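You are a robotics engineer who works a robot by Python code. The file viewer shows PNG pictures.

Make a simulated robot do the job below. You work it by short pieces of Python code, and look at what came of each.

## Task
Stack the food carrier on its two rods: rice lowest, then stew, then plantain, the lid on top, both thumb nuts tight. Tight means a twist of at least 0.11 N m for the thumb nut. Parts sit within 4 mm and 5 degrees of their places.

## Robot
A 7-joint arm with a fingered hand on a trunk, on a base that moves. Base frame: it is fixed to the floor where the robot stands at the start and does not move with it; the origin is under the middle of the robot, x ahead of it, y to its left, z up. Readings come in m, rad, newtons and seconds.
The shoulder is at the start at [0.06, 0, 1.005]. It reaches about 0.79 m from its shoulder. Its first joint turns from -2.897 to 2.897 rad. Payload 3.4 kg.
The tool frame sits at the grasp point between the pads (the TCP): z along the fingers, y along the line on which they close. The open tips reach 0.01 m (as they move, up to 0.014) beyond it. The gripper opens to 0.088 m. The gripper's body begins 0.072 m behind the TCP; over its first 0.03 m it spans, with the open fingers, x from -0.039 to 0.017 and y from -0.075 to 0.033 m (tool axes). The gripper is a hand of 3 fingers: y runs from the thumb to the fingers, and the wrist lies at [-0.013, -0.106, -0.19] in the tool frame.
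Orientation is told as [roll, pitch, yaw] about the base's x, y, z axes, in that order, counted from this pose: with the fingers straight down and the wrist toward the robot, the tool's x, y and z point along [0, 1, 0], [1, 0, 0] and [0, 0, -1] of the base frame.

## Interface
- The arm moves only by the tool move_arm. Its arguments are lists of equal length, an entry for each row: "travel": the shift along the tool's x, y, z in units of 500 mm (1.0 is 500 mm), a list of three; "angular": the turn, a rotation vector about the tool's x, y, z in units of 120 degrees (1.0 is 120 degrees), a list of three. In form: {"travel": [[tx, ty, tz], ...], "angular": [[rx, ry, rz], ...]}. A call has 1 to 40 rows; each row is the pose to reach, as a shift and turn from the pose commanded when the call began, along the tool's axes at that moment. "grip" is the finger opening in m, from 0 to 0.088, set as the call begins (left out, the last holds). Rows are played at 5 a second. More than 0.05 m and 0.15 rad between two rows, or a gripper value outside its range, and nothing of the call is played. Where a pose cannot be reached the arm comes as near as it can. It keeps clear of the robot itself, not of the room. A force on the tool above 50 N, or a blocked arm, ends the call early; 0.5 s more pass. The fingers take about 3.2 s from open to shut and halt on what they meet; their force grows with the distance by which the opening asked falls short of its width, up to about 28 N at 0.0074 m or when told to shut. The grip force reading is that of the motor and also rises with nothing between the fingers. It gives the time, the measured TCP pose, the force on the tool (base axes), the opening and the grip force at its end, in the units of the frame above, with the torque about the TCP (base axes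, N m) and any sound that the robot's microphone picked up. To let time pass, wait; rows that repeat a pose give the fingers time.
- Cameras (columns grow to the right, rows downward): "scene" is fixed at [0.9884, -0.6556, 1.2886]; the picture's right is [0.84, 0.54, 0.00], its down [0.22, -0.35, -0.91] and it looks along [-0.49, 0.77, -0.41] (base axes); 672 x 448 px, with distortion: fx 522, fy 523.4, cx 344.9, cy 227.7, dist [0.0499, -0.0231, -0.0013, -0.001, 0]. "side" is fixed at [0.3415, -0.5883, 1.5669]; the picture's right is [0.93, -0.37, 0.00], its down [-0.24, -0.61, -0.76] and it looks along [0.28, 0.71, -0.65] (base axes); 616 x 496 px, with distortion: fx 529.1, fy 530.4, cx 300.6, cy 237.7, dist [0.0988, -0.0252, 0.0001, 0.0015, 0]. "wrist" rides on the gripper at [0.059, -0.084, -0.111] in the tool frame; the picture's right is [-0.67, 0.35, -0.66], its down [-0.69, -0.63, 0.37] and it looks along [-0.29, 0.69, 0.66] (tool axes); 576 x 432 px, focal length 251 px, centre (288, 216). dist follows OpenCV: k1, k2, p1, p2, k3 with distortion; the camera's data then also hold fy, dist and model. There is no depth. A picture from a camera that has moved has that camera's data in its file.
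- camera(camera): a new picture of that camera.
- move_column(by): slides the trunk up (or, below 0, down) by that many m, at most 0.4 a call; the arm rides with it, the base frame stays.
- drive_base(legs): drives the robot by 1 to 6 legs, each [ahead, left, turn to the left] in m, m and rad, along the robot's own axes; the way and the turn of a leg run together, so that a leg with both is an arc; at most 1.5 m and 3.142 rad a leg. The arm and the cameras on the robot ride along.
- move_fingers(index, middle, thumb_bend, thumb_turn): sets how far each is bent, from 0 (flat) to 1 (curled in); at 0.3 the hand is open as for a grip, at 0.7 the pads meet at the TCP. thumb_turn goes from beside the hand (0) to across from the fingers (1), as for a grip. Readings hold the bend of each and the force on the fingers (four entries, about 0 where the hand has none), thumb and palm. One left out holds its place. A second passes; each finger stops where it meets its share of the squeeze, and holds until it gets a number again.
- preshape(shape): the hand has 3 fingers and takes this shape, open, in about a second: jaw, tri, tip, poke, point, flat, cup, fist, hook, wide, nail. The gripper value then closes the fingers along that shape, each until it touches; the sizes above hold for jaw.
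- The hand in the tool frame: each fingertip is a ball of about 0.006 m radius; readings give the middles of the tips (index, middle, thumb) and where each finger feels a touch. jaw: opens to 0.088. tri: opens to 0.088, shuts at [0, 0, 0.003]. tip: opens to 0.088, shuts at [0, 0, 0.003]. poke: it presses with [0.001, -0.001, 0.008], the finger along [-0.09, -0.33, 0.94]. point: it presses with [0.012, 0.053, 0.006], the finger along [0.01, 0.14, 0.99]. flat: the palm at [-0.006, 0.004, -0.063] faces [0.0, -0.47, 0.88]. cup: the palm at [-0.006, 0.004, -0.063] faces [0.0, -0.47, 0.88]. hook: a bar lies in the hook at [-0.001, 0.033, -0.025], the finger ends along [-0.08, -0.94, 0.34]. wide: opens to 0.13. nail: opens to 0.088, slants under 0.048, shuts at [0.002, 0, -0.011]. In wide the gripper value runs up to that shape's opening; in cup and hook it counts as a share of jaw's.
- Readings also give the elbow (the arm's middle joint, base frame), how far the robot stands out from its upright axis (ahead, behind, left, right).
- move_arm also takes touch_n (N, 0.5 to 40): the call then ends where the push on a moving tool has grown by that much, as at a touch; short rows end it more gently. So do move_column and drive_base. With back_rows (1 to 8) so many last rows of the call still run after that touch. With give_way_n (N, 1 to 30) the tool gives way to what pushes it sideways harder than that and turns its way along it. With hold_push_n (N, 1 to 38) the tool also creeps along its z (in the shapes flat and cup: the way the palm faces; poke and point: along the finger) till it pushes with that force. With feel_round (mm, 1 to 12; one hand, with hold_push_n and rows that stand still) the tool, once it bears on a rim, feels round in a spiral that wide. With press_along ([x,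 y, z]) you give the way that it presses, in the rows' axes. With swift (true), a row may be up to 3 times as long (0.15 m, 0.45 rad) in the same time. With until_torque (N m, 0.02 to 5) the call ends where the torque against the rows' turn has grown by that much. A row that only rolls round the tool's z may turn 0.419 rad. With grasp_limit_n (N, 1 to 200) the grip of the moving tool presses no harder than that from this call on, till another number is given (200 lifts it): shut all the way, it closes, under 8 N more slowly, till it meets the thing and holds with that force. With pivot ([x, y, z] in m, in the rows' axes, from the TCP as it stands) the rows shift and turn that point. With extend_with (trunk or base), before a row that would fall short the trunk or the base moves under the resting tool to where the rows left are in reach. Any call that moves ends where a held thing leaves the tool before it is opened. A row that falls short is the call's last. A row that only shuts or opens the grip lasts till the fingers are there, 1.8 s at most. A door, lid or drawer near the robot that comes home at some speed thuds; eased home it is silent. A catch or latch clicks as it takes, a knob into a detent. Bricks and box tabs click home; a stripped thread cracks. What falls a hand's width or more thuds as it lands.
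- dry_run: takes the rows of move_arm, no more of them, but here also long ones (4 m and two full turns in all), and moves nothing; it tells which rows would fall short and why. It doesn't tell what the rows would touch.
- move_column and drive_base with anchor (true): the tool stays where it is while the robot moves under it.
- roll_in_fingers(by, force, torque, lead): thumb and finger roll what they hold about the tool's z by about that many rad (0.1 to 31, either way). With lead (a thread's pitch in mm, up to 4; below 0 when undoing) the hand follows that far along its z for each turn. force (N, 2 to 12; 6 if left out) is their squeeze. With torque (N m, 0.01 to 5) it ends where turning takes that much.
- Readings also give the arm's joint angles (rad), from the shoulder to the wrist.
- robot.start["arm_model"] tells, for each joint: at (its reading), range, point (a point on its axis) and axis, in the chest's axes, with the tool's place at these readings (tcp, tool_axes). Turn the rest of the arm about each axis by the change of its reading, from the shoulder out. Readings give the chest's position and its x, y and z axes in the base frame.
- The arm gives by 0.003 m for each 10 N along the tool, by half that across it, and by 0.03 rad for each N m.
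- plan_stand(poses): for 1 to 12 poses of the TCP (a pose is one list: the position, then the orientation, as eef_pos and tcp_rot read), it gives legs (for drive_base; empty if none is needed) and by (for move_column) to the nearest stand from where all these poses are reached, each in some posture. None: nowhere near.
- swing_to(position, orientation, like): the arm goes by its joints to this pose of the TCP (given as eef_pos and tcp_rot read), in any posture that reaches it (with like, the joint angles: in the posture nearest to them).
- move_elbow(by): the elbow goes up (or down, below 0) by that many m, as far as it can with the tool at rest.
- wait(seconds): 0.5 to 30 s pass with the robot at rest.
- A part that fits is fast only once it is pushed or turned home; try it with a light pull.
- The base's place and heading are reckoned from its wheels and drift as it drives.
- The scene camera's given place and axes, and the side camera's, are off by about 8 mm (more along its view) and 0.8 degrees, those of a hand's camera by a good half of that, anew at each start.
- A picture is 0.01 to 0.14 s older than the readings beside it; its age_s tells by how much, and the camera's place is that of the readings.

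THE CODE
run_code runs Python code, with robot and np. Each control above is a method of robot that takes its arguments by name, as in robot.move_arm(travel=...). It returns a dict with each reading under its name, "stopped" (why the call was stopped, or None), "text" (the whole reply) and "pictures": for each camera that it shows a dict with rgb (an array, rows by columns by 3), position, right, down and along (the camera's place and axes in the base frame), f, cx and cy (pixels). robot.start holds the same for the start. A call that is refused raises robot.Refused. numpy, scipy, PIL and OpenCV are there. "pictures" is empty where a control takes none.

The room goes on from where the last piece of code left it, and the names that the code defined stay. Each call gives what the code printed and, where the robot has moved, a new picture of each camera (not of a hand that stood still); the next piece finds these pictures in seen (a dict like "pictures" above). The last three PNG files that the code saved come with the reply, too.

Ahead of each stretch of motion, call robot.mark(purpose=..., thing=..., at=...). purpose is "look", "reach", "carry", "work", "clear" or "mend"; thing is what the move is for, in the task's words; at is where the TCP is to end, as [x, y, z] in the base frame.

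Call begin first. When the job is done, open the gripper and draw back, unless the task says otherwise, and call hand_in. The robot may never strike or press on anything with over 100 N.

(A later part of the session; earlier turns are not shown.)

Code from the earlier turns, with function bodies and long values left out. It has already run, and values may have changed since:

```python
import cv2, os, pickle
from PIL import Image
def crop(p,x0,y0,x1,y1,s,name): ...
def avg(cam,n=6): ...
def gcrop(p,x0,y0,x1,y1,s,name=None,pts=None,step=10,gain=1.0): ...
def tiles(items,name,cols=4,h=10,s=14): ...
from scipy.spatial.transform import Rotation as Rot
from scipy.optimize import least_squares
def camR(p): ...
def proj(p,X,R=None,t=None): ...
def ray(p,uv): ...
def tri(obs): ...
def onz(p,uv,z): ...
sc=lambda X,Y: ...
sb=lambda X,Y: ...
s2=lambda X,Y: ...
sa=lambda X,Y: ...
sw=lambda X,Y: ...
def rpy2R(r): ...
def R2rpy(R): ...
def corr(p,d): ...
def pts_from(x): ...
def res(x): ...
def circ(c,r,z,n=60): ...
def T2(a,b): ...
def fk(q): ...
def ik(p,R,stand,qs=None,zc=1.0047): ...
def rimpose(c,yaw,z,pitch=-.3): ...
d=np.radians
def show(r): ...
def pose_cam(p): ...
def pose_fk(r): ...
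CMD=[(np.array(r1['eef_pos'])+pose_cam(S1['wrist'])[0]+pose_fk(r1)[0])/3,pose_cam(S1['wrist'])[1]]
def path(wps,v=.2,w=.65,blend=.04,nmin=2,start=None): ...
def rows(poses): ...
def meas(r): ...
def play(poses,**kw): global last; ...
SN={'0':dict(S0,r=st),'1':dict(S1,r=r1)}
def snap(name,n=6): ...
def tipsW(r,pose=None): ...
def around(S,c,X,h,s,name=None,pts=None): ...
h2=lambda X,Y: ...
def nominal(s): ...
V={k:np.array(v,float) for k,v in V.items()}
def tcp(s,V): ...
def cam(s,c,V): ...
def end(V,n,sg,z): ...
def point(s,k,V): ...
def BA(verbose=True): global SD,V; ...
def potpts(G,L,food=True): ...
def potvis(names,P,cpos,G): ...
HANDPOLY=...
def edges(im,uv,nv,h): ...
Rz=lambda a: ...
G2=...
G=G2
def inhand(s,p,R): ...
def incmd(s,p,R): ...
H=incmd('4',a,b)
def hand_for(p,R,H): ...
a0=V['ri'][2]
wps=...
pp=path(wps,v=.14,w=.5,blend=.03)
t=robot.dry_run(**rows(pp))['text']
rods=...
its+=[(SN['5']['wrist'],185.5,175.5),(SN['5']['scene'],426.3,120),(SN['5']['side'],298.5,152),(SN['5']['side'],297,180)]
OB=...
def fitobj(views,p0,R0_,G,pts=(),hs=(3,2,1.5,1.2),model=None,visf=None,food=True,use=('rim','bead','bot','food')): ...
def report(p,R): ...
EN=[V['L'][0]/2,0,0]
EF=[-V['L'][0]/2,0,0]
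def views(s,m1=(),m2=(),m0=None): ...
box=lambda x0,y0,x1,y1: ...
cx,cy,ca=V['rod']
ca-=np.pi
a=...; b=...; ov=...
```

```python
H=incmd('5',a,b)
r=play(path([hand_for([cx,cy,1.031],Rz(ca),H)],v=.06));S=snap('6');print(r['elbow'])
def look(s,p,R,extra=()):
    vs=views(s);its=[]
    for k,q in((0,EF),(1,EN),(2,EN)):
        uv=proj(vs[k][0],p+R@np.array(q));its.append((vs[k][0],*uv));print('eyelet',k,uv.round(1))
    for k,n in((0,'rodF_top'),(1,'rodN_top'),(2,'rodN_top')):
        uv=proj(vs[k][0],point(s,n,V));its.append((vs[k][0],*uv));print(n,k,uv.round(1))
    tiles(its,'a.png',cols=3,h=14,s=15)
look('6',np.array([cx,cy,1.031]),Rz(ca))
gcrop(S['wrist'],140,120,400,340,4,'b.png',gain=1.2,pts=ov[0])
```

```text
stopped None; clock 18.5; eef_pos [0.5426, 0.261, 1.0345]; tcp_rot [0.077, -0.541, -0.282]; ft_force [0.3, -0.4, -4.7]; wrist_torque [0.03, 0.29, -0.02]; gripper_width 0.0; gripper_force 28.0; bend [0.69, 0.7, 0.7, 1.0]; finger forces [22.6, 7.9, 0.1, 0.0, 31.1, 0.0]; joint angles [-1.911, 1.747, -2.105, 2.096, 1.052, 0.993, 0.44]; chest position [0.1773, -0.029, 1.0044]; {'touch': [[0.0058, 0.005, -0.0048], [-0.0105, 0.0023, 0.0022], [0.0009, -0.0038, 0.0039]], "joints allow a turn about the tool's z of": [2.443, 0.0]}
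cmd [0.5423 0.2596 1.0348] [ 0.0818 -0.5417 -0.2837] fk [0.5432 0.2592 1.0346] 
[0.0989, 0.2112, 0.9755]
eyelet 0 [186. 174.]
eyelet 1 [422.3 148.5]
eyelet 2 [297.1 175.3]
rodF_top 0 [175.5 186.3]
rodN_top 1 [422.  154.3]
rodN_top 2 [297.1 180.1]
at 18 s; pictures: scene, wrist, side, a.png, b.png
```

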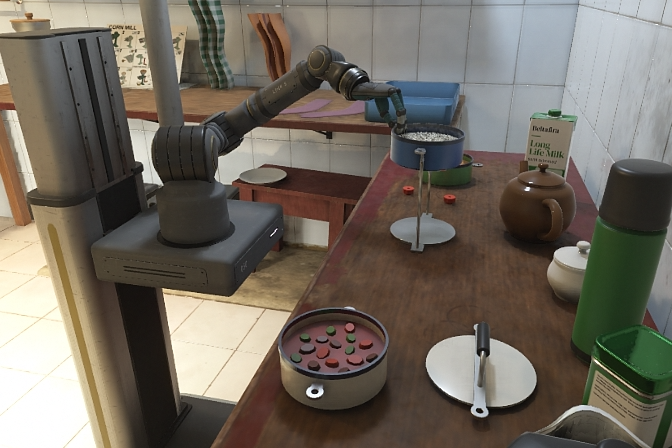

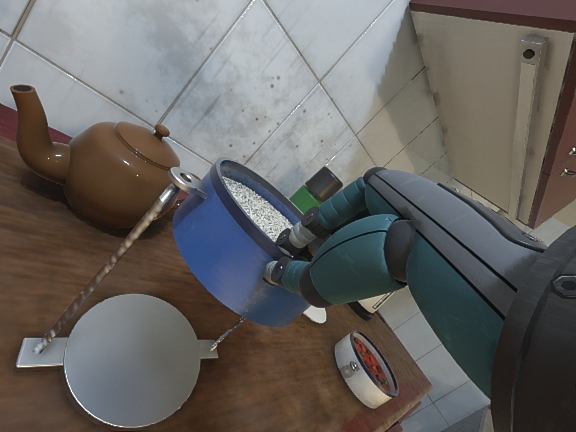

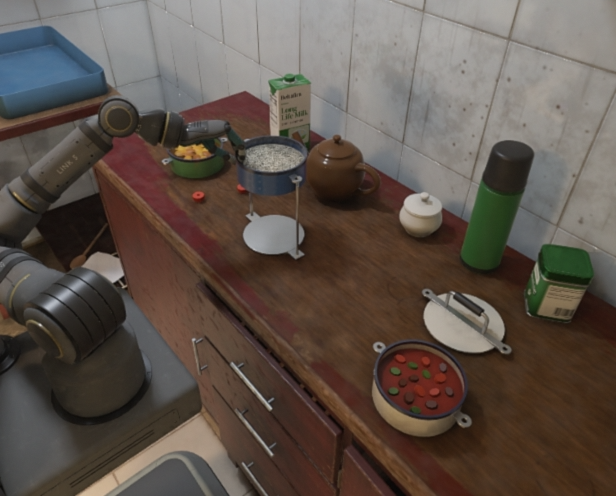

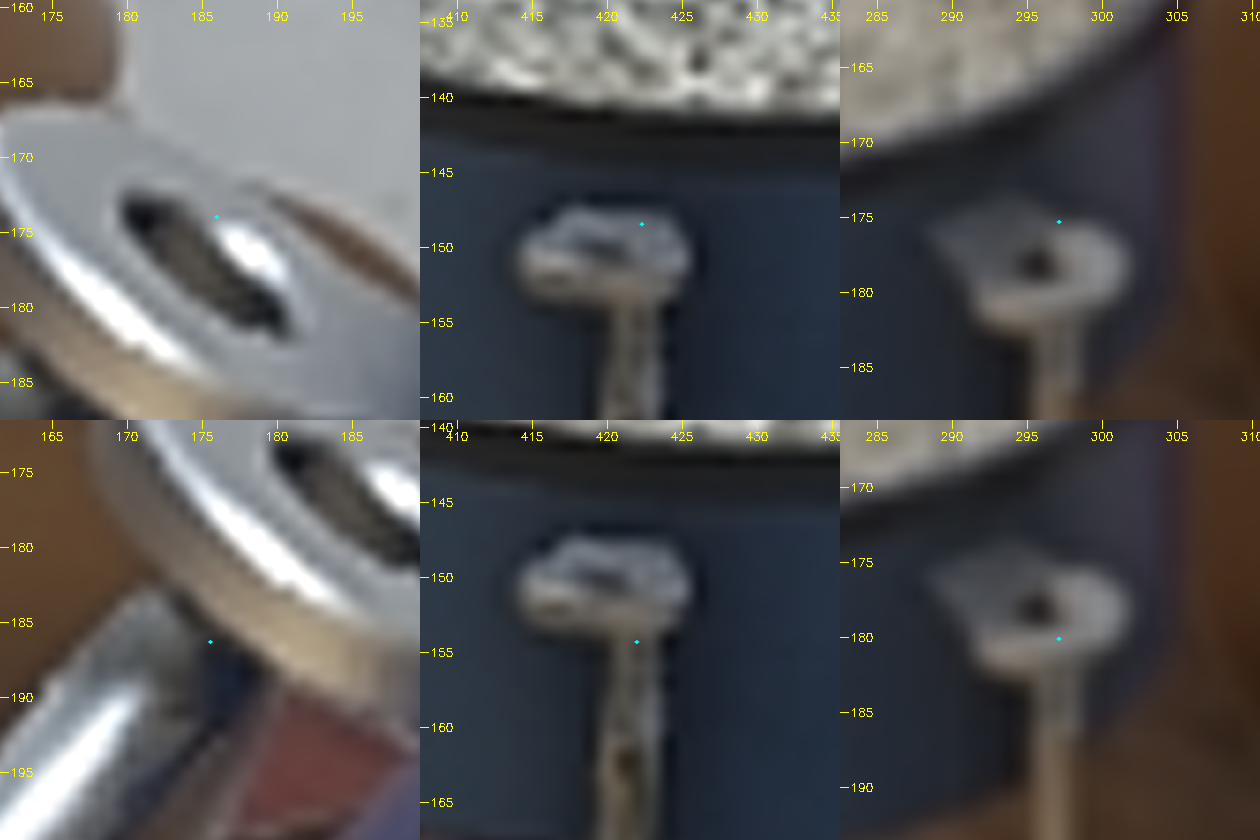

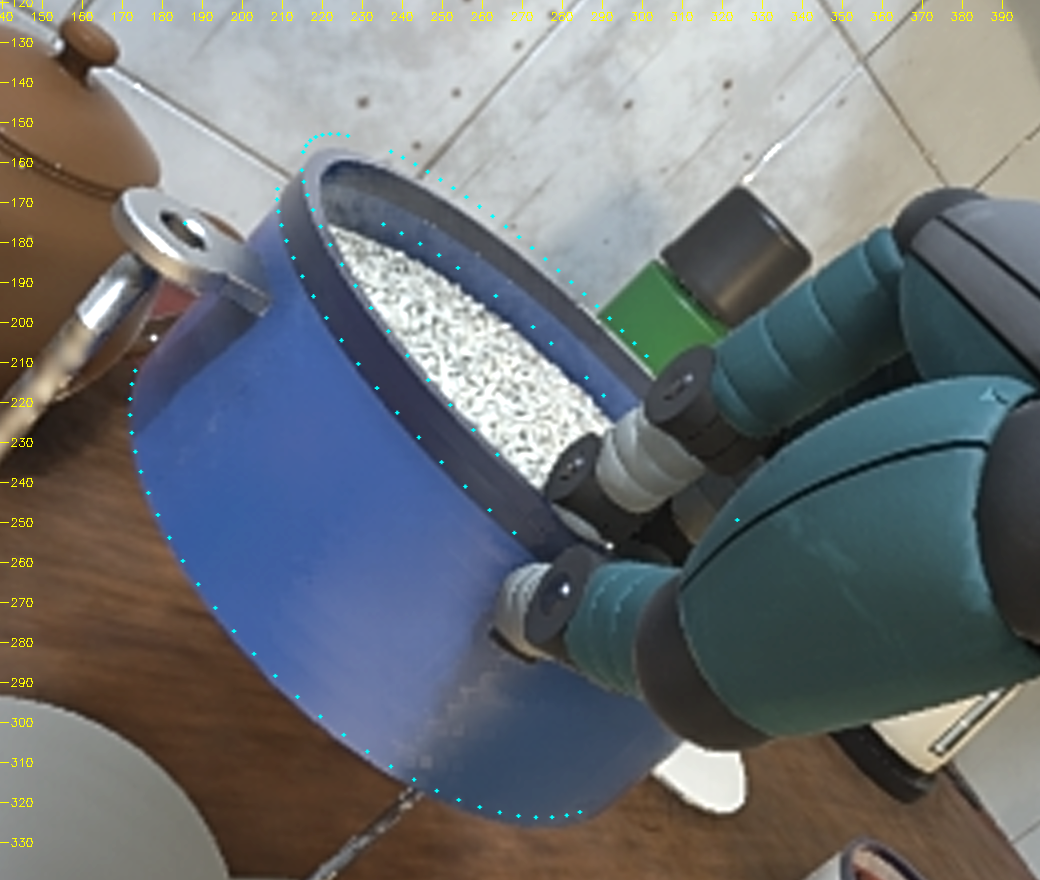

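```python
OB+=[('6','wrist','rodF_top',(174.8,185.2),.6)]
its=[]
for s,k in(('6','rodF_bot'),('6','rodN_bot'),('6','st2')):
    uv=proj(cam(s,'wrist',V),point(s,k,V));its.append((SN[s]['wrist'],*uv));print(s,k,uv.round(1))
tiles(its,'c.png',cols=3,h=11,s=12)
BA(False);print(V['rod'],V['T6'])
a,b,ov=fitobj(views('6',[box(380,100,408,133)],[box(220,120,247,162)]),[cx-.001,cy,1.030],Rz(ca-d(1.5)),G,pts=[(0,EF,(185.7,176.9),3),(1,EN,(419.8,150.2),3),(2,EN,(296.4,178.1),3)])
report(a,b);print(np.degrees(ca),inhand('6',a,b))
gcrop(SN['6']['wrist'],140,120,400,340,4,'a.png',gain=1.2,pts=ov[0]);gcrop(SN['6']['scene'],375,100,485,190,8,'b.png',gain=1.3,pts=ov[1])
H=incmd('6',a,b)
print(robot.dry_run(**rows([hand_for([cx,cy,z],Rz(ca),H) for z in np.arange(1.03,.87,-.01)]))['text'])
```

```text
6 rodF_bot [ 36.7 350.6]
6 rodN_bot [210.7 348.1]
6 st2 [353.9 366.3]
chi2 53.28636124114347 196
[0.6079 0.248  1.8721] [-0.0001 -0.0003 -0.0001 -0.      0.     -0.    ]
n [105, 132, 142] med 0.24 p [0.6073 0.2454 1.0284] rpy deg [ -1.31  -0.02 -74.55] pt res [[0.14, 0.07], [-0.04, -0.09], [-0.25, -0.31]]
N eyelet - rod tip mm [-3.13 -3.36  7.89]
F eyelet - rod tip mm [ 1.93 -1.87  7.83]
-72.71151551849705 (array([0.0016, 0.0538, 0.0396]), array([[-0.8698,  0.4873,  0.0773],
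       [ 0.4496,  0.7182,  0.5311],
       [ 0.2033,  0.4967, -0.8438]]))
would fall short: row 8, 9, 10, 11, 12, 13, 14, 15, 16, 17 (row 8: the arm would meet the robot's body; short by 0.004 m and 0.0 rad; another posture of the arm reaches the last pose; with extend_with the robot looks for a place from which the rows are in reach)
fingertips at the last pose, as now bent (base frame): [[0.55, 0.265, 0.874], [0.547, 0.249, 0.873], [0.539, 0.263, 0.87]]
at 18 s; pictures: scene, wrist, side, c.png, a.png, b.png
```

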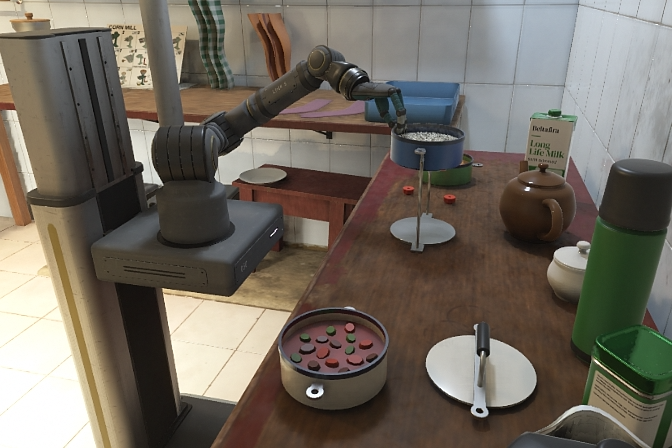

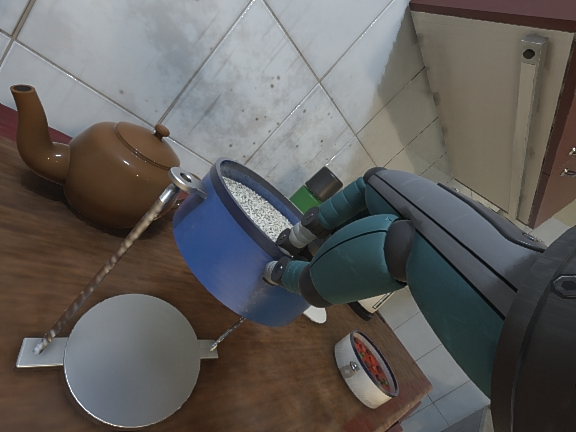

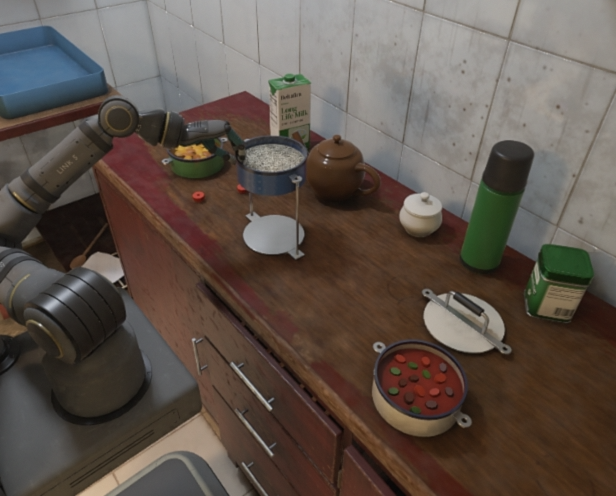

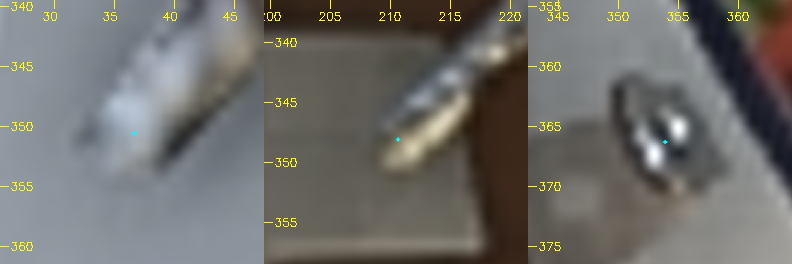

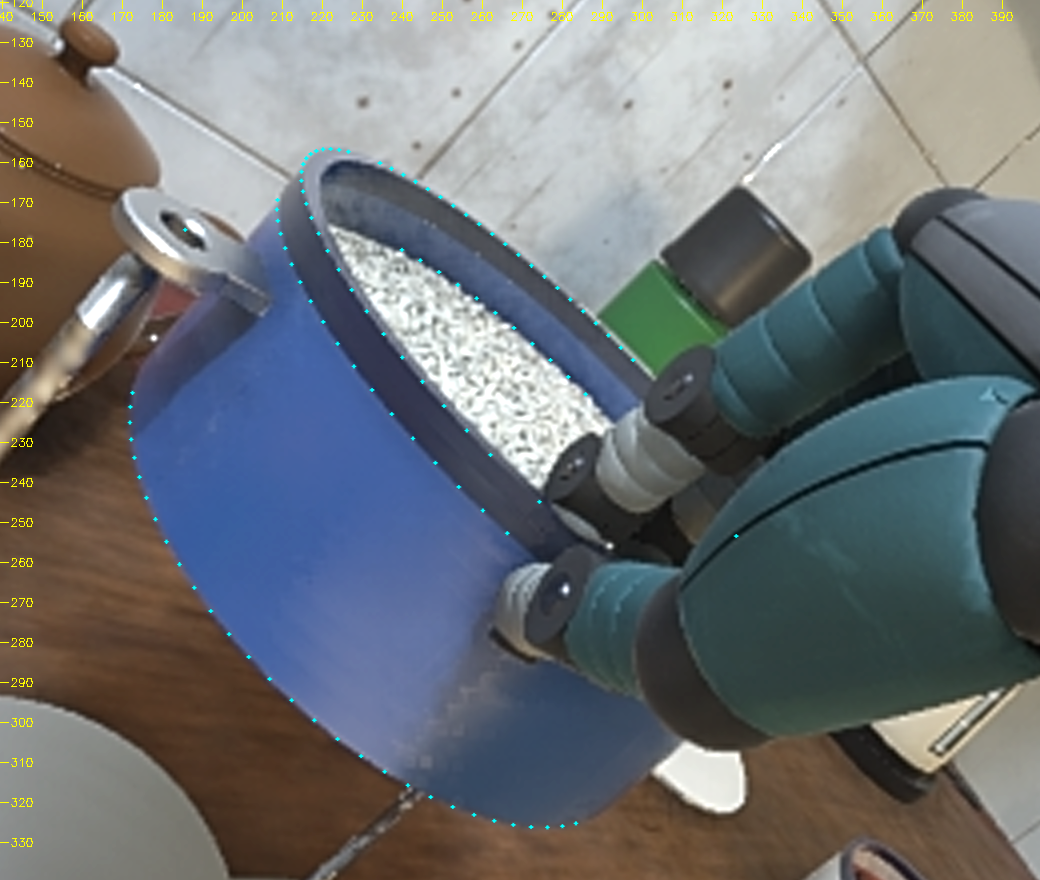

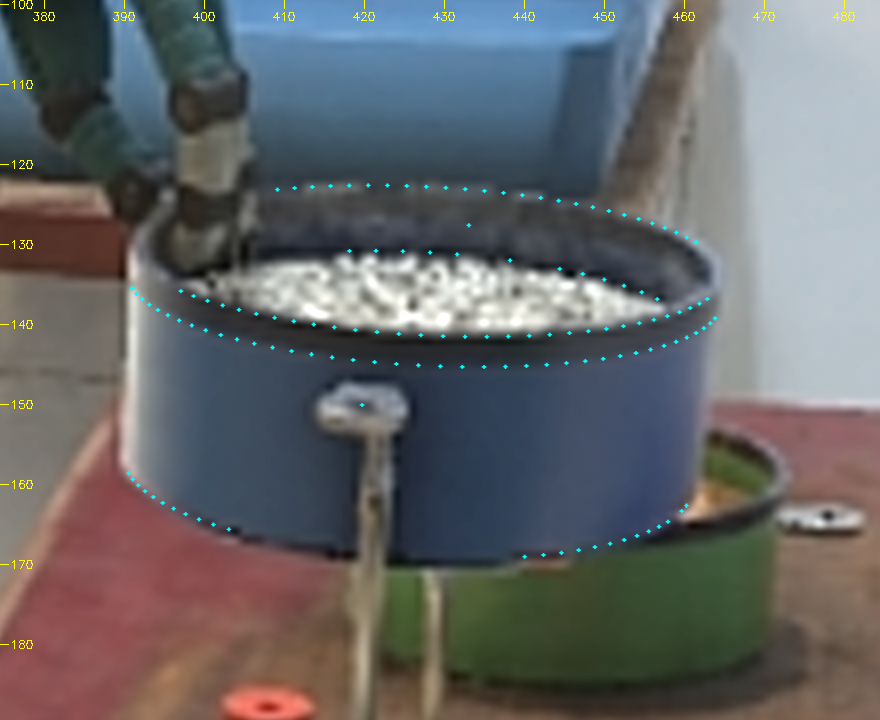

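```python
cx,cy,ca=V['rod'];ca-=np.pi
pp=path([hand_for([cx,cy,1.0275],Rz(ca),H)],v=.01,w=.06,nmin=4)
pp+=[hand_for([cx,cy,z],Rz(ca),H) for z in(1.0265,1.025,1.0235,1.022,1.0205,1.0195)]
r=play(pp,touch_n=3);S=snap('7')
look('7',np.array([cx,cy,1.0195]),Rz(ca))
gcrop(S['wrist'],140,120,400,340,4,'b.png',gain=1.2,pts=ov[0])
```

```text
stopped None; clock 21.4; eef_pos [0.5453, 0.261, 1.0245]; tcp_rot [0.091, -0.561, -0.256]; ft_force [-0.5, 0.3, -4.6]; wrist_torque [0.01, 0.27, -0.02]; gripper_width 0.0; gripper_force 28.4; bend [0.7, 0.69, 0.7, 1.0]; finger forces [22.5, 14.5, 0.1, 0.0, 34.3, 0.0]; joint angles [-1.934, 1.801, -2.08, 2.15, 1.131, 0.96, 0.41]; chest position [0.1775, -0.028, 1.0057]; {'touch': [[0.0057, 0.0038, -0.0036], [-0.0114, 0.0041, 0.0027], [-0.0022, -0.0038, 0.0041]], "joints allow a turn about the tool's z of": [2.618, 0.0]}
cmd [0.5423 0.2602 1.0246] [ 0.0963 -0.561  -0.2597] fk [0.5441 0.2609 1.0242] 
eyelet 0 [185.9 179. ]
eyelet 1 [421.9 154.9]
eyelet 2 [297.1 180.5]
rodF_top 0 [186.9 177.7]
rodN_top 1 [422.  154.3]
rodN_top 2 [297.1 180.1]
at 21 s; pictures: scene, wrist, side, a.png, b.png
```

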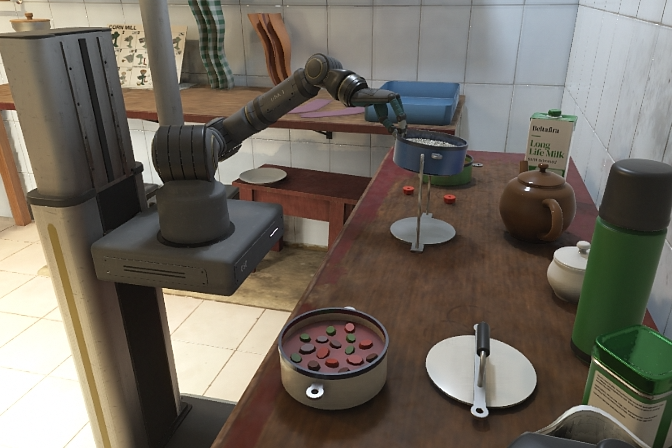

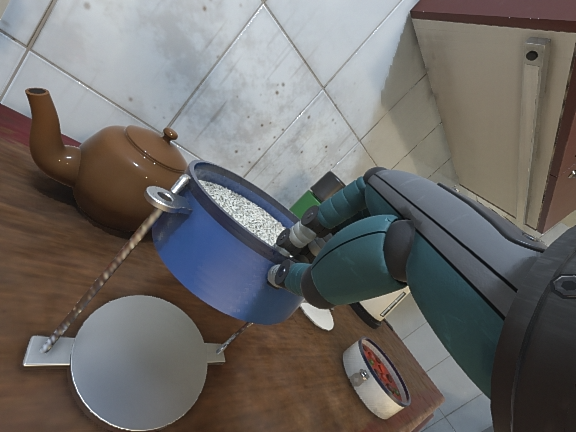

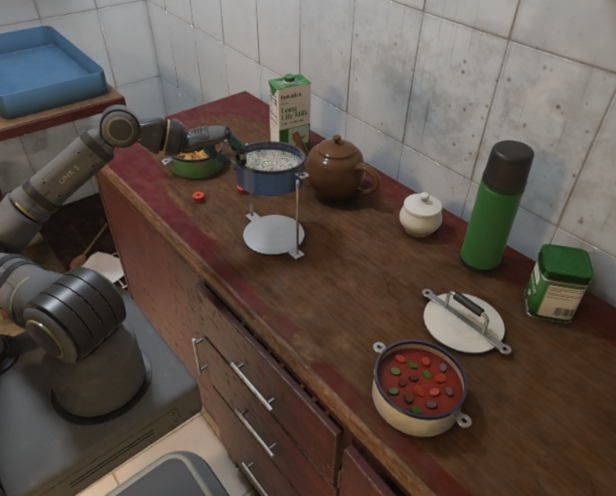

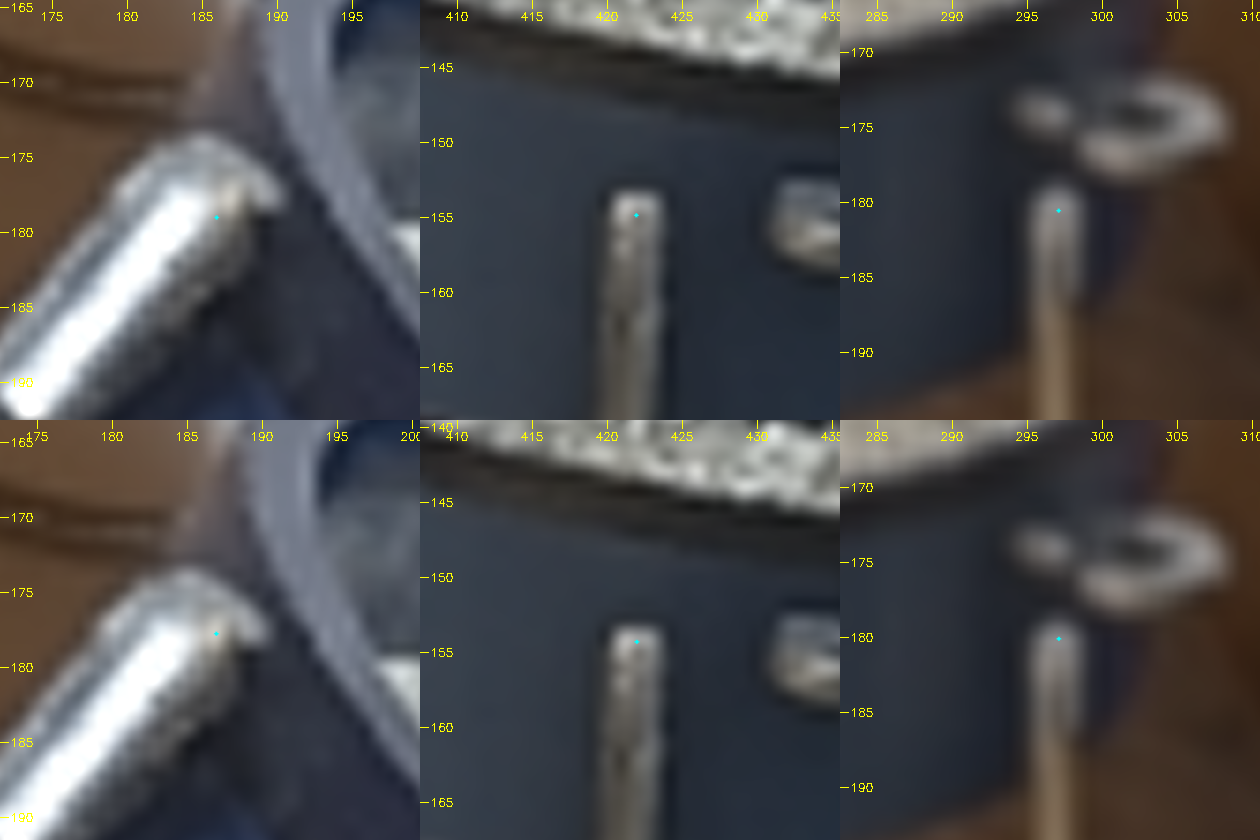

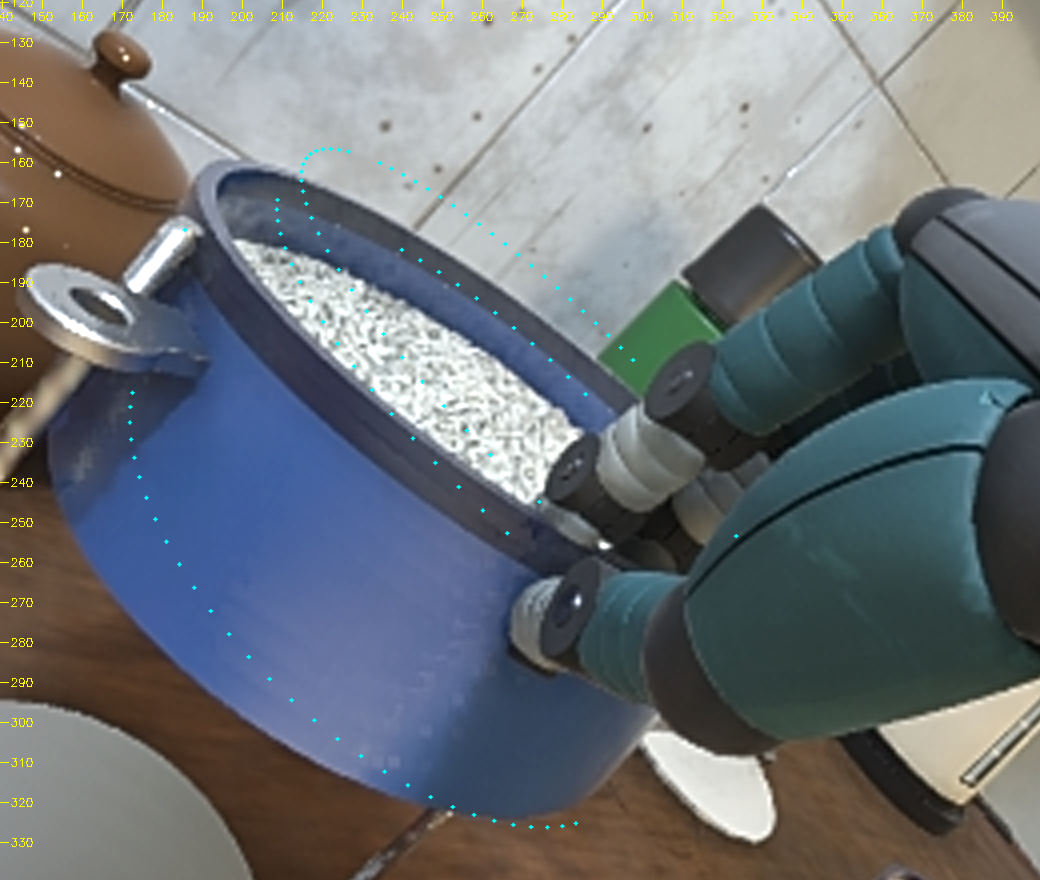

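```python
for s in '34567': r=SN[s]['r'];print(s,r['clock'],r['fingertips'],r.get('touch'),r['finger forces'],r['bend'])
a,b,ov=fitobj(views('7',[box(380,100,411,140)],[box(220,120,249,166)]),[cx+.004,cy+.012,1.016],Rz(ca+d(14))@Rot.from_euler('xy',[-3,-2],degrees=True).as_matrix(),G,hs=(6,4,3,2,1.5,1.2),pts=[(0,EF,(164.8,196.5),3),(1,EN,(436.4,155),3),(2,EN,(302.6,174.1),3)])
report(a,b);print(np.degrees(ca),inhand('7',a,b))
gcrop(SN['7']['wrist'],120,120,380,340,4,'a.png',gain=1.2,pts=ov[0]);gcrop(SN['7']['scene'],360,90,490,260,7,'b.png',gain=1.3,pts=np.vstack([ov[1],proj(cam('7','scene',V),rods)]))
Image.fromarray(np.vstack([np.hstack([gcrop(SN[s]['wrist'],255,205,335,300,6,gain=1.6) for s in ss]) for ss in('34','67')])).save('c.png')
```

```text
3 8.0 [[0.0042, 0.0039, 0.004], [-0.0077, 0.0052, 0.003], [0.0002, -0.0051, 0.0022]] [[0.0051, 0.0006, 0.0029], [-0.0089, 0.0019, 0.005], [0.0012, -0.0024, 0.0025]] [18.4, 13.7, 0.0, 0.1, 26.2, 0.0] [0.7, 0.7, 0.71, 1.0]
4 9.7 [[0.0053, 0.0038, 0.004], [-0.0079, 0.0052, 0.0044], [0.0002, -0.0051, 0.0022]] [[0.0045, 0.0049, -0.0037], [-0.0094, 0.0025, 0.0023], [0.0008, -0.0015, 0.0027]] [24.0, 9.3, 0.1, 0.0, 31.9, 0.0] [0.7, 0.7, 0.71, 1.0]
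5 16.5 [[0.0053, 0.0038, 0.004], [-0.0098, 0.0049, 0.0037], [0.001, -0.0054, 0.0029]] [[0.0055, 0.0056, -0.0039], [-0.0123, 0.0028, 0.002], [0.0012, -0.003, 0.0029]] [23.8, 13.3, 0.0, 0.0, 33.9, 0.0] [0.7, 0.7, 0.7, 1.0]
6 18.5 [[0.0067, 0.0039, 0.0051], [-0.0098, 0.0049, 0.0037], [0.001, -0.0054, 0.0029]] [[0.0058, 0.005, -0.0048], [-0.0105, 0.0023, 0.0022], [0.0009, -0.0038, 0.0039]] [22.6, 7.9, 0.1, 0.0, 31.1, 0.0] [0.69, 0.7, 0.7, 1.0]
7 21.4 [[0.0057, 0.0024, 0.0028], [-0.0097, 0.0056, 0.0047], [-0.0022, -0.0061, 0.0014]] [[0.0057, 0.0038, -0.0036], [-0.0114, 0.0041, 0.0027], [-0.0022, -0.0038, 0.0041]] [22.5, 14.5, 0.1, 0.0, 34.3, 0.0] [0.7, 0.69, 0.7, 1.0]
n [116, 133, 129] med 0.25 p [0.6093 0.26   1.0139] rpy deg [ -6.99  -2.36 -59.4 ] pt res [[0.31, -0.28], [0.03, -0.21], [0.14, -0.2]]
N eyelet - rod tip mm [18.98 19.86 -3.18]
F eyelet - rod tip mm [-16.26   4.07 -10.04]
-72.73480457664547 (array([0.012 , 0.0477, 0.0439]), array([[-0.7323,  0.6545,  0.188 ],
       [ 0.6222,  0.5308,  0.5754],
       [ 0.2768,  0.5384, -0.7959]]))
at 21 s; pictures: a.png, b.png, c.png
```

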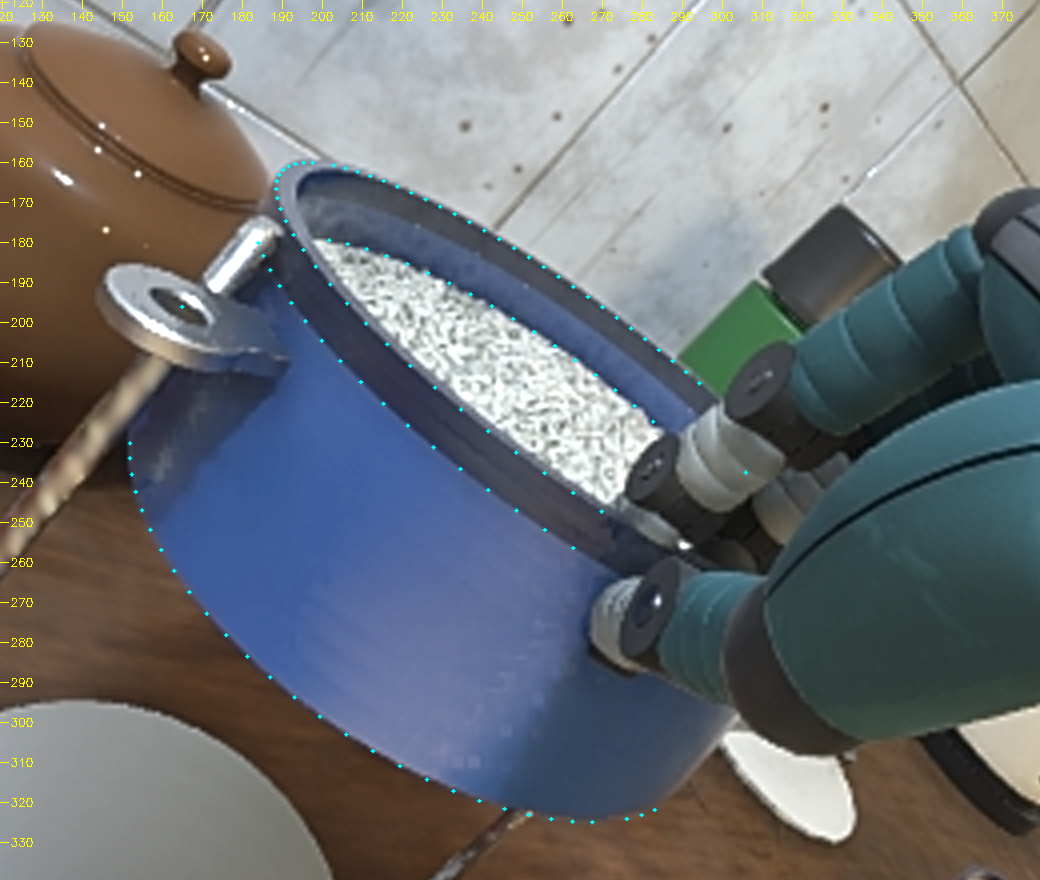

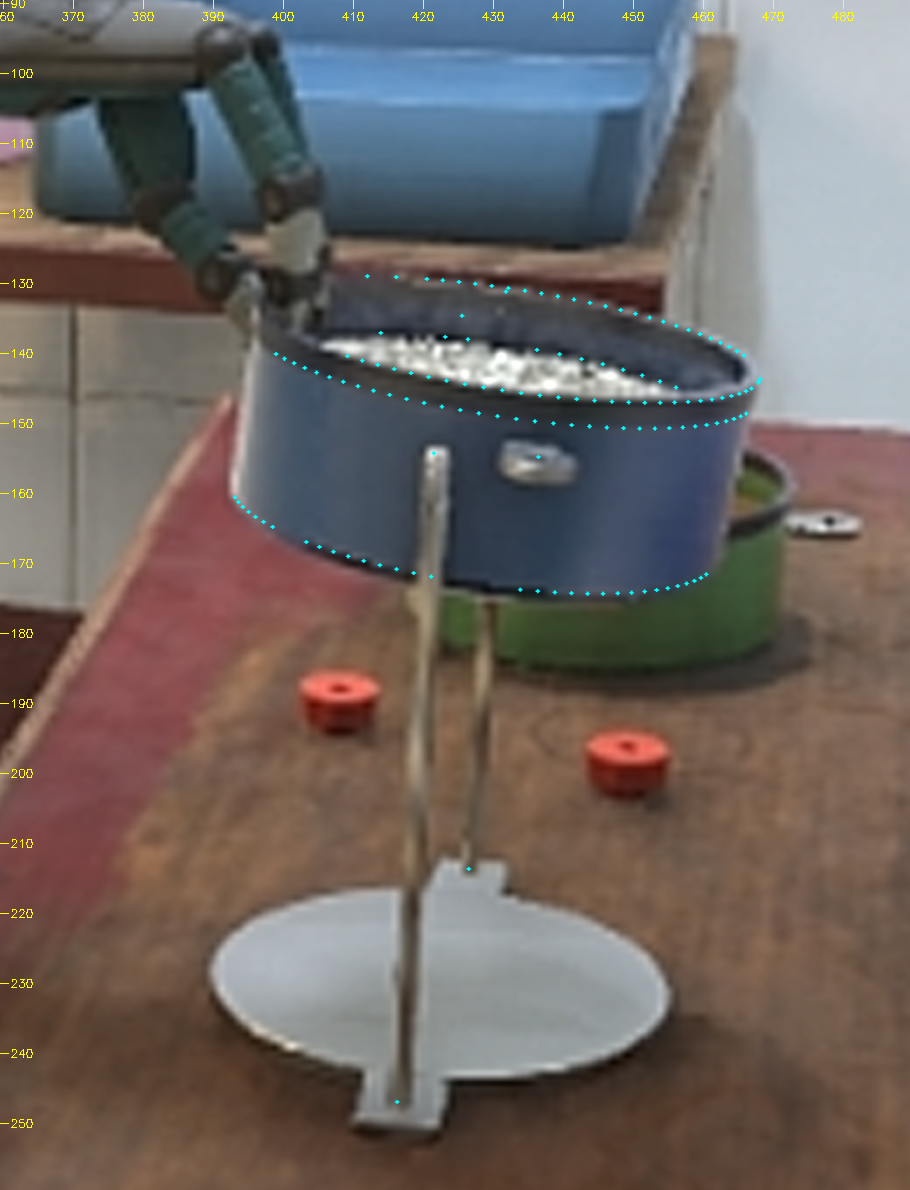

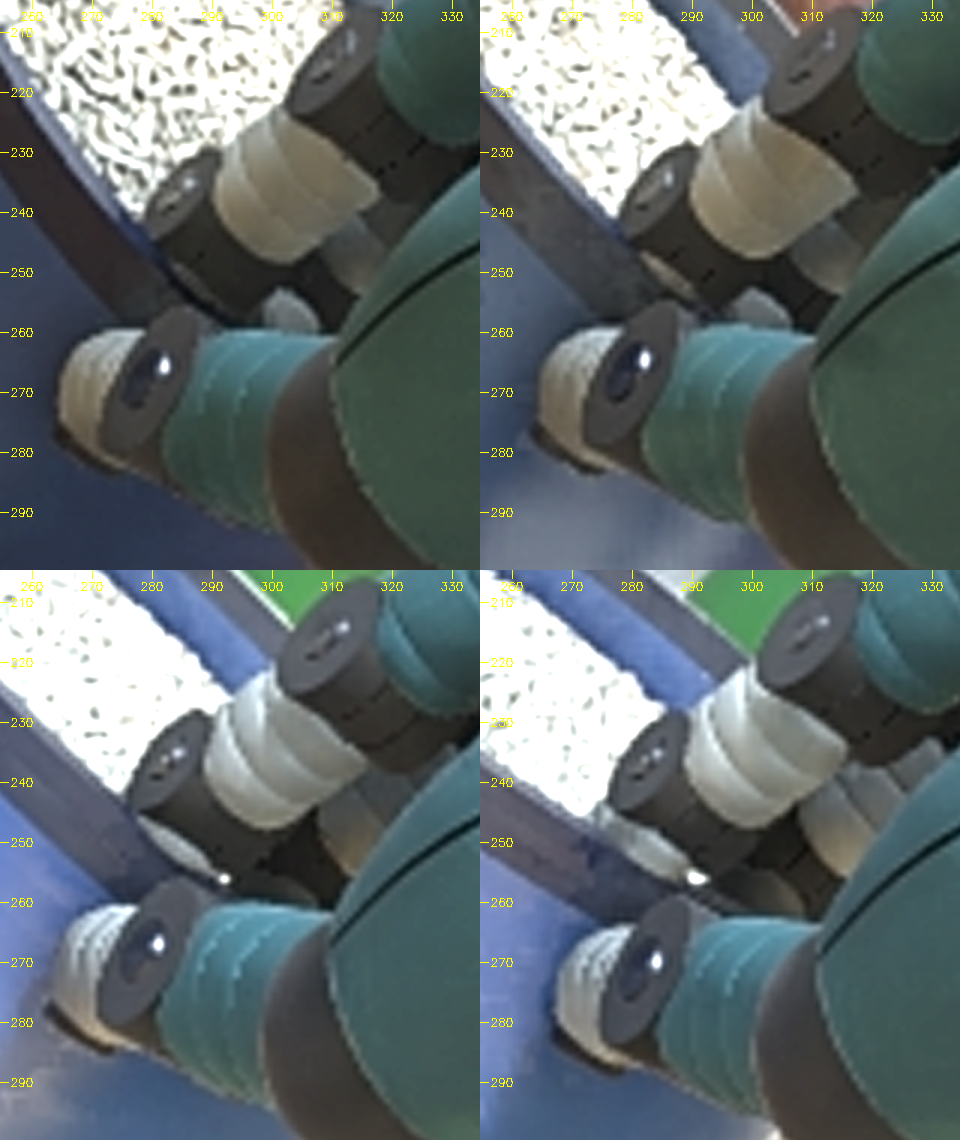

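```python
robot.mark(purpose='mend',thing='rice pot',at=(CMD[0]+[0.002,-0.008,-0.14]).tolist())
def column(by,**kw):
    global last
    r=robot.move_column(by=by,**kw);last=r;show(r)
    if r['stopped'] is not None: CMD[0]=meas(r)[0]
    elif not kw.get('anchor'): CMD[0]=CMD[0]+[0,0,by]
    return r
r=column(-0.118);S=snap('8')
a7,b7=a,b
look('8',a-[0,0,.118],b)
gcrop(S['wrist'],120,120,380,340,4,'b.png',gain=1.2,pts=ov[0]);gcrop(S['scene'],360,140,490,270,7,'c.png',gain=1.3)
```

```text
stopped None; clock 23.4; eef_pos [0.5427, 0.2608, 0.9067]; tcp_rot [0.091, -0.561, -0.255]; ft_force [-1.2, -1.2, -4.5]; wrist_torque [0.02, 0.27, 0.08]; gripper_width 0.0; gripper_force 27.6; bend [0.71, 0.7, 0.7, 1.0]; finger forces [22.3, 14.2, 0.1, 0.0, 35.7, 0.0]; joint angles [-1.937, 1.796, -2.082, 2.15, 1.126, 0.958, 0.407]; chest position [0.1776, -0.0287, 0.8867]; {'touch': [[0.0047, 0.004, -0.0045], [-0.0104, 0.002, 0.0022], [-0.0005, -0.0043, 0.0043]]}
eyelet 0 [165.8 195.2]
eyelet 1 [432.2 216.2]
eyelet 2 [302.2 222.9]
rodF_top 0 [326.8   9.6]
rodN_top 1 [422.  154.3]
rodN_top 2 [297.1 180.1]
at 23 s; pictures: scene, wrist, side, a.png, b.png, c.png
```

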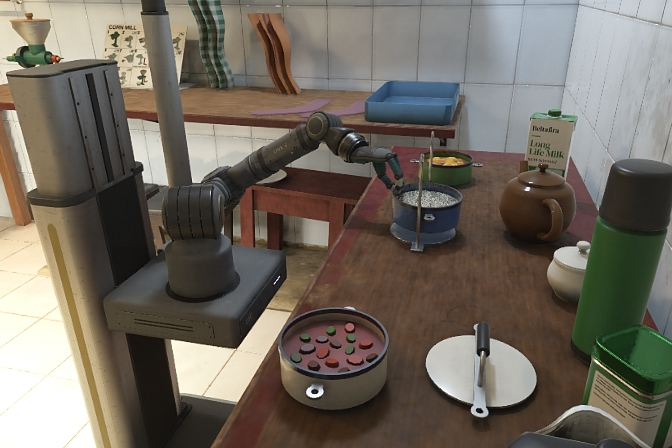

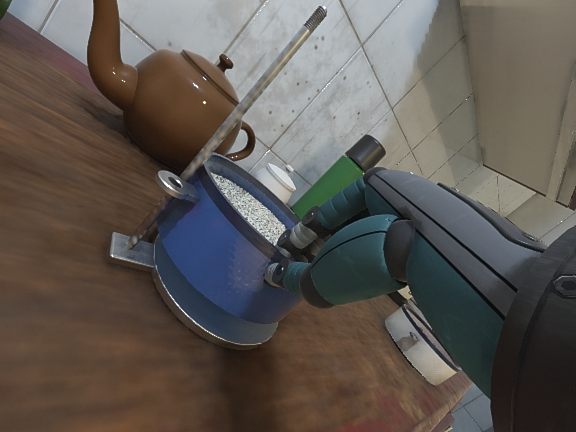

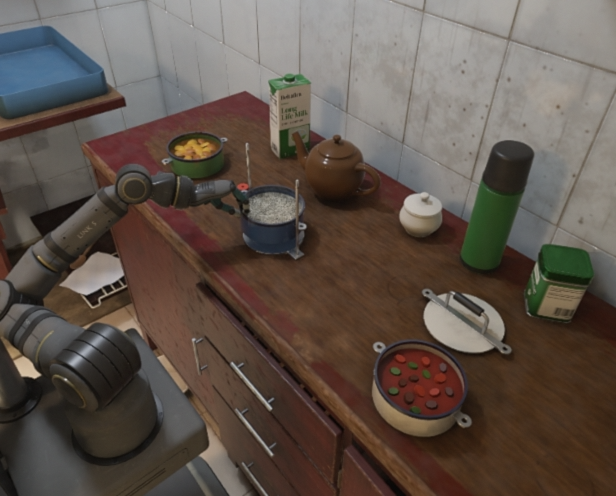

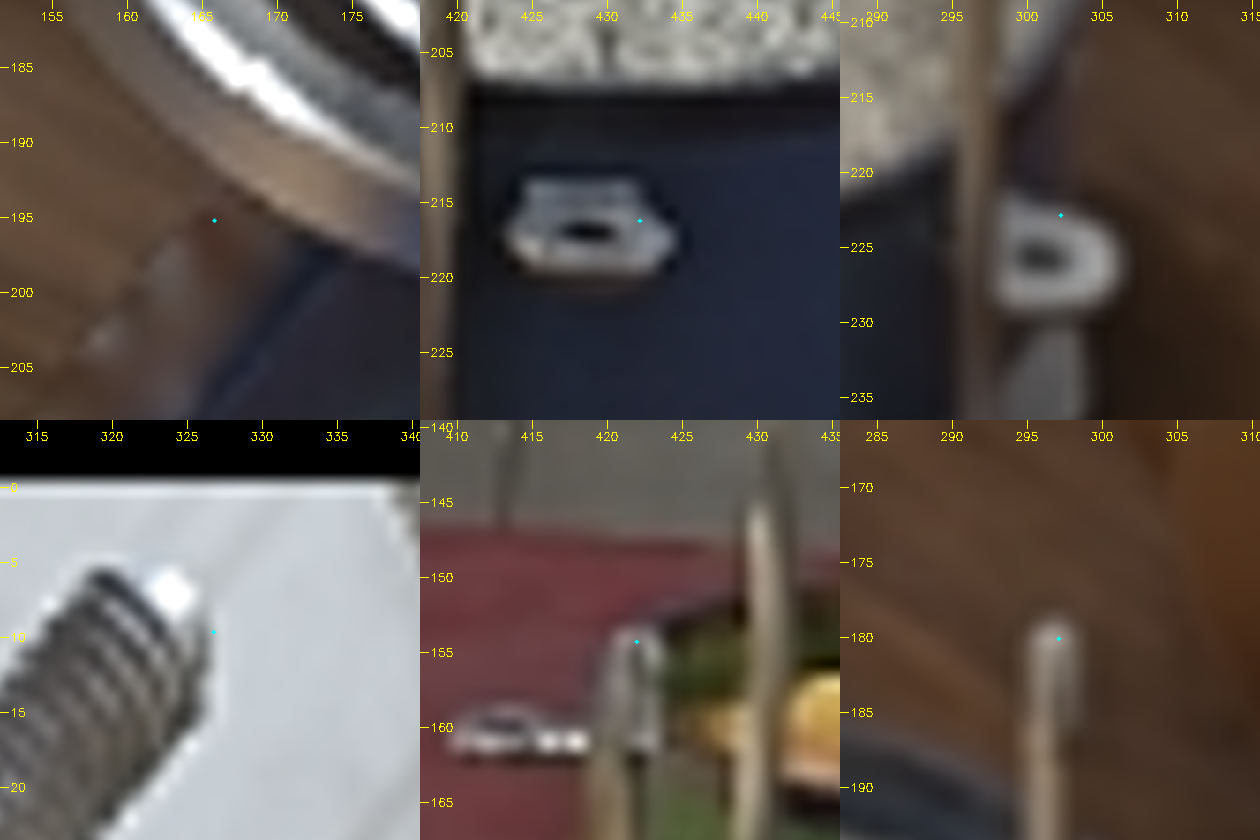

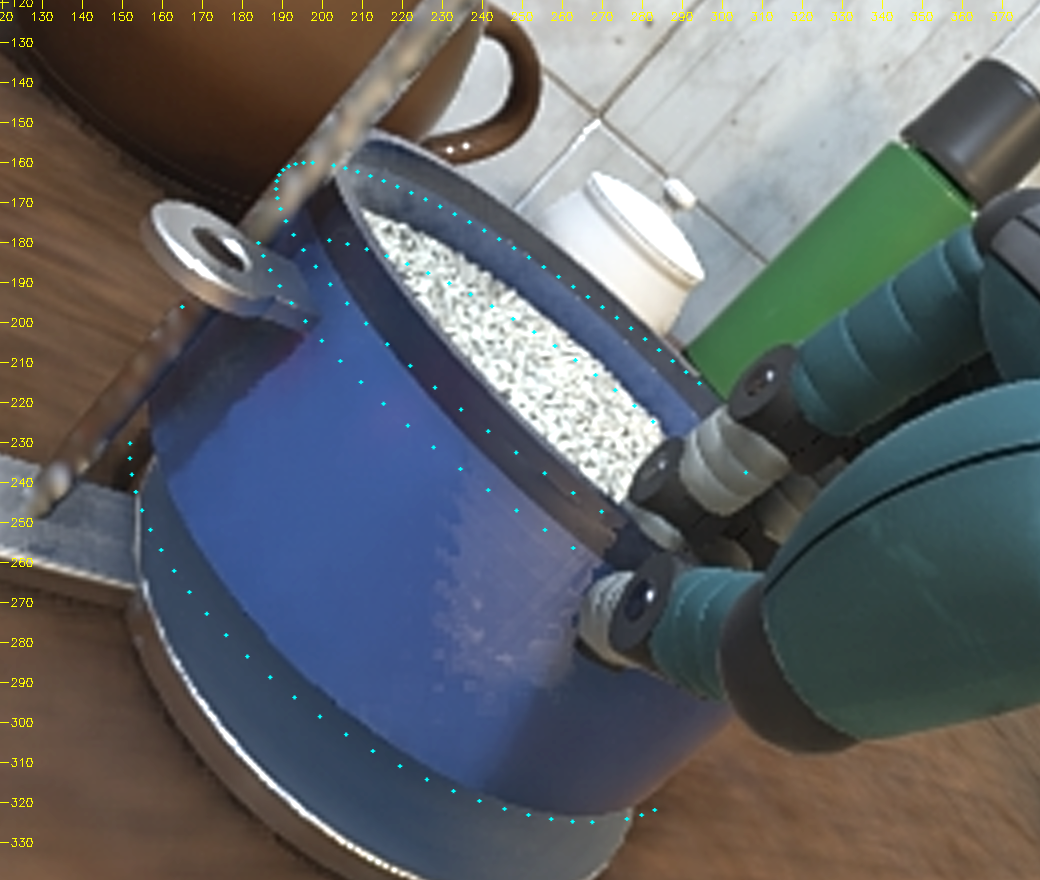

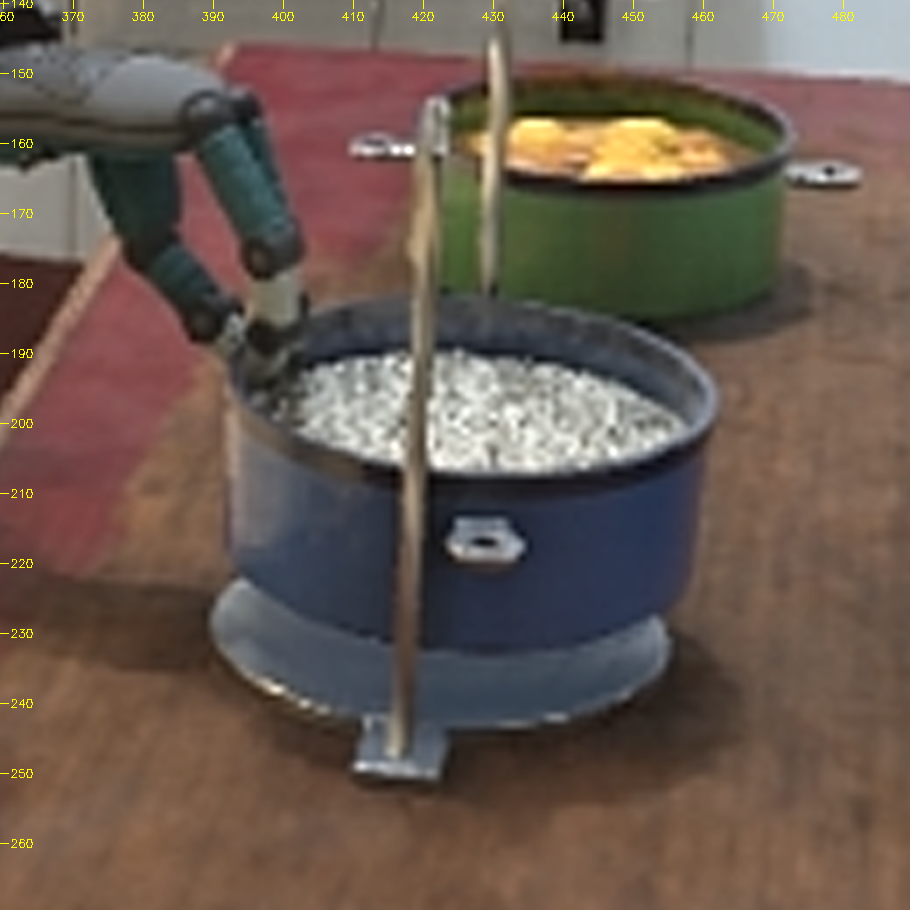

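```python
a,b,ov=fitobj(views('8',[box(370,150,406,198),box(415,150,424,250)],[box(220,170,253,214),box(293,170,301,260)]),[cx+.003,cy+.008,.898],Rz(ca+d(11))@Rot.from_euler('xy',[-5,0],degrees=True).as_matrix(),G,hs=(6,4,3,2,1.5,1.2),pts=[(0,EF,(174.8,181.6),3),(1,EN,(428.7,216.9),3),(2,EN,(300.8,225.7),3)])
report(a,b)
gcrop(SN['8']['wrist'],120,120,380,340,4,'a.png',gain=1.2,pts=ov[0])
bc=a+b@[0,0,-.04];print('bottom centre',bc)
dxy=np.r_[np.array([cx,cy])-(a[:2]+bc[:2])/2,0];print(dxy)
dz=(V['zb'][0]+.001+.041)-(a+b@[0,-.066,0])[2];print(dz)
```

```text
n [109, 115, 90] med 0.25 p [0.6084 0.2581 0.8991] rpy deg [ -1.58   1.19 -62.85] pt res [[0.08, 0.04], [-0.14, 0.54], [-0.2, -0.24]]
N eyelet - rod tip mm [  13.75   15.52 -123.18]
F eyelet - rod tip mm [ -12.75    4.66 -119.73]
bottom centre [0.6071 0.2584 0.8591]
[ 0.0002 -0.0102  0.    ]
-0.02002254467231057
at 23 s; pictures: a.png
```

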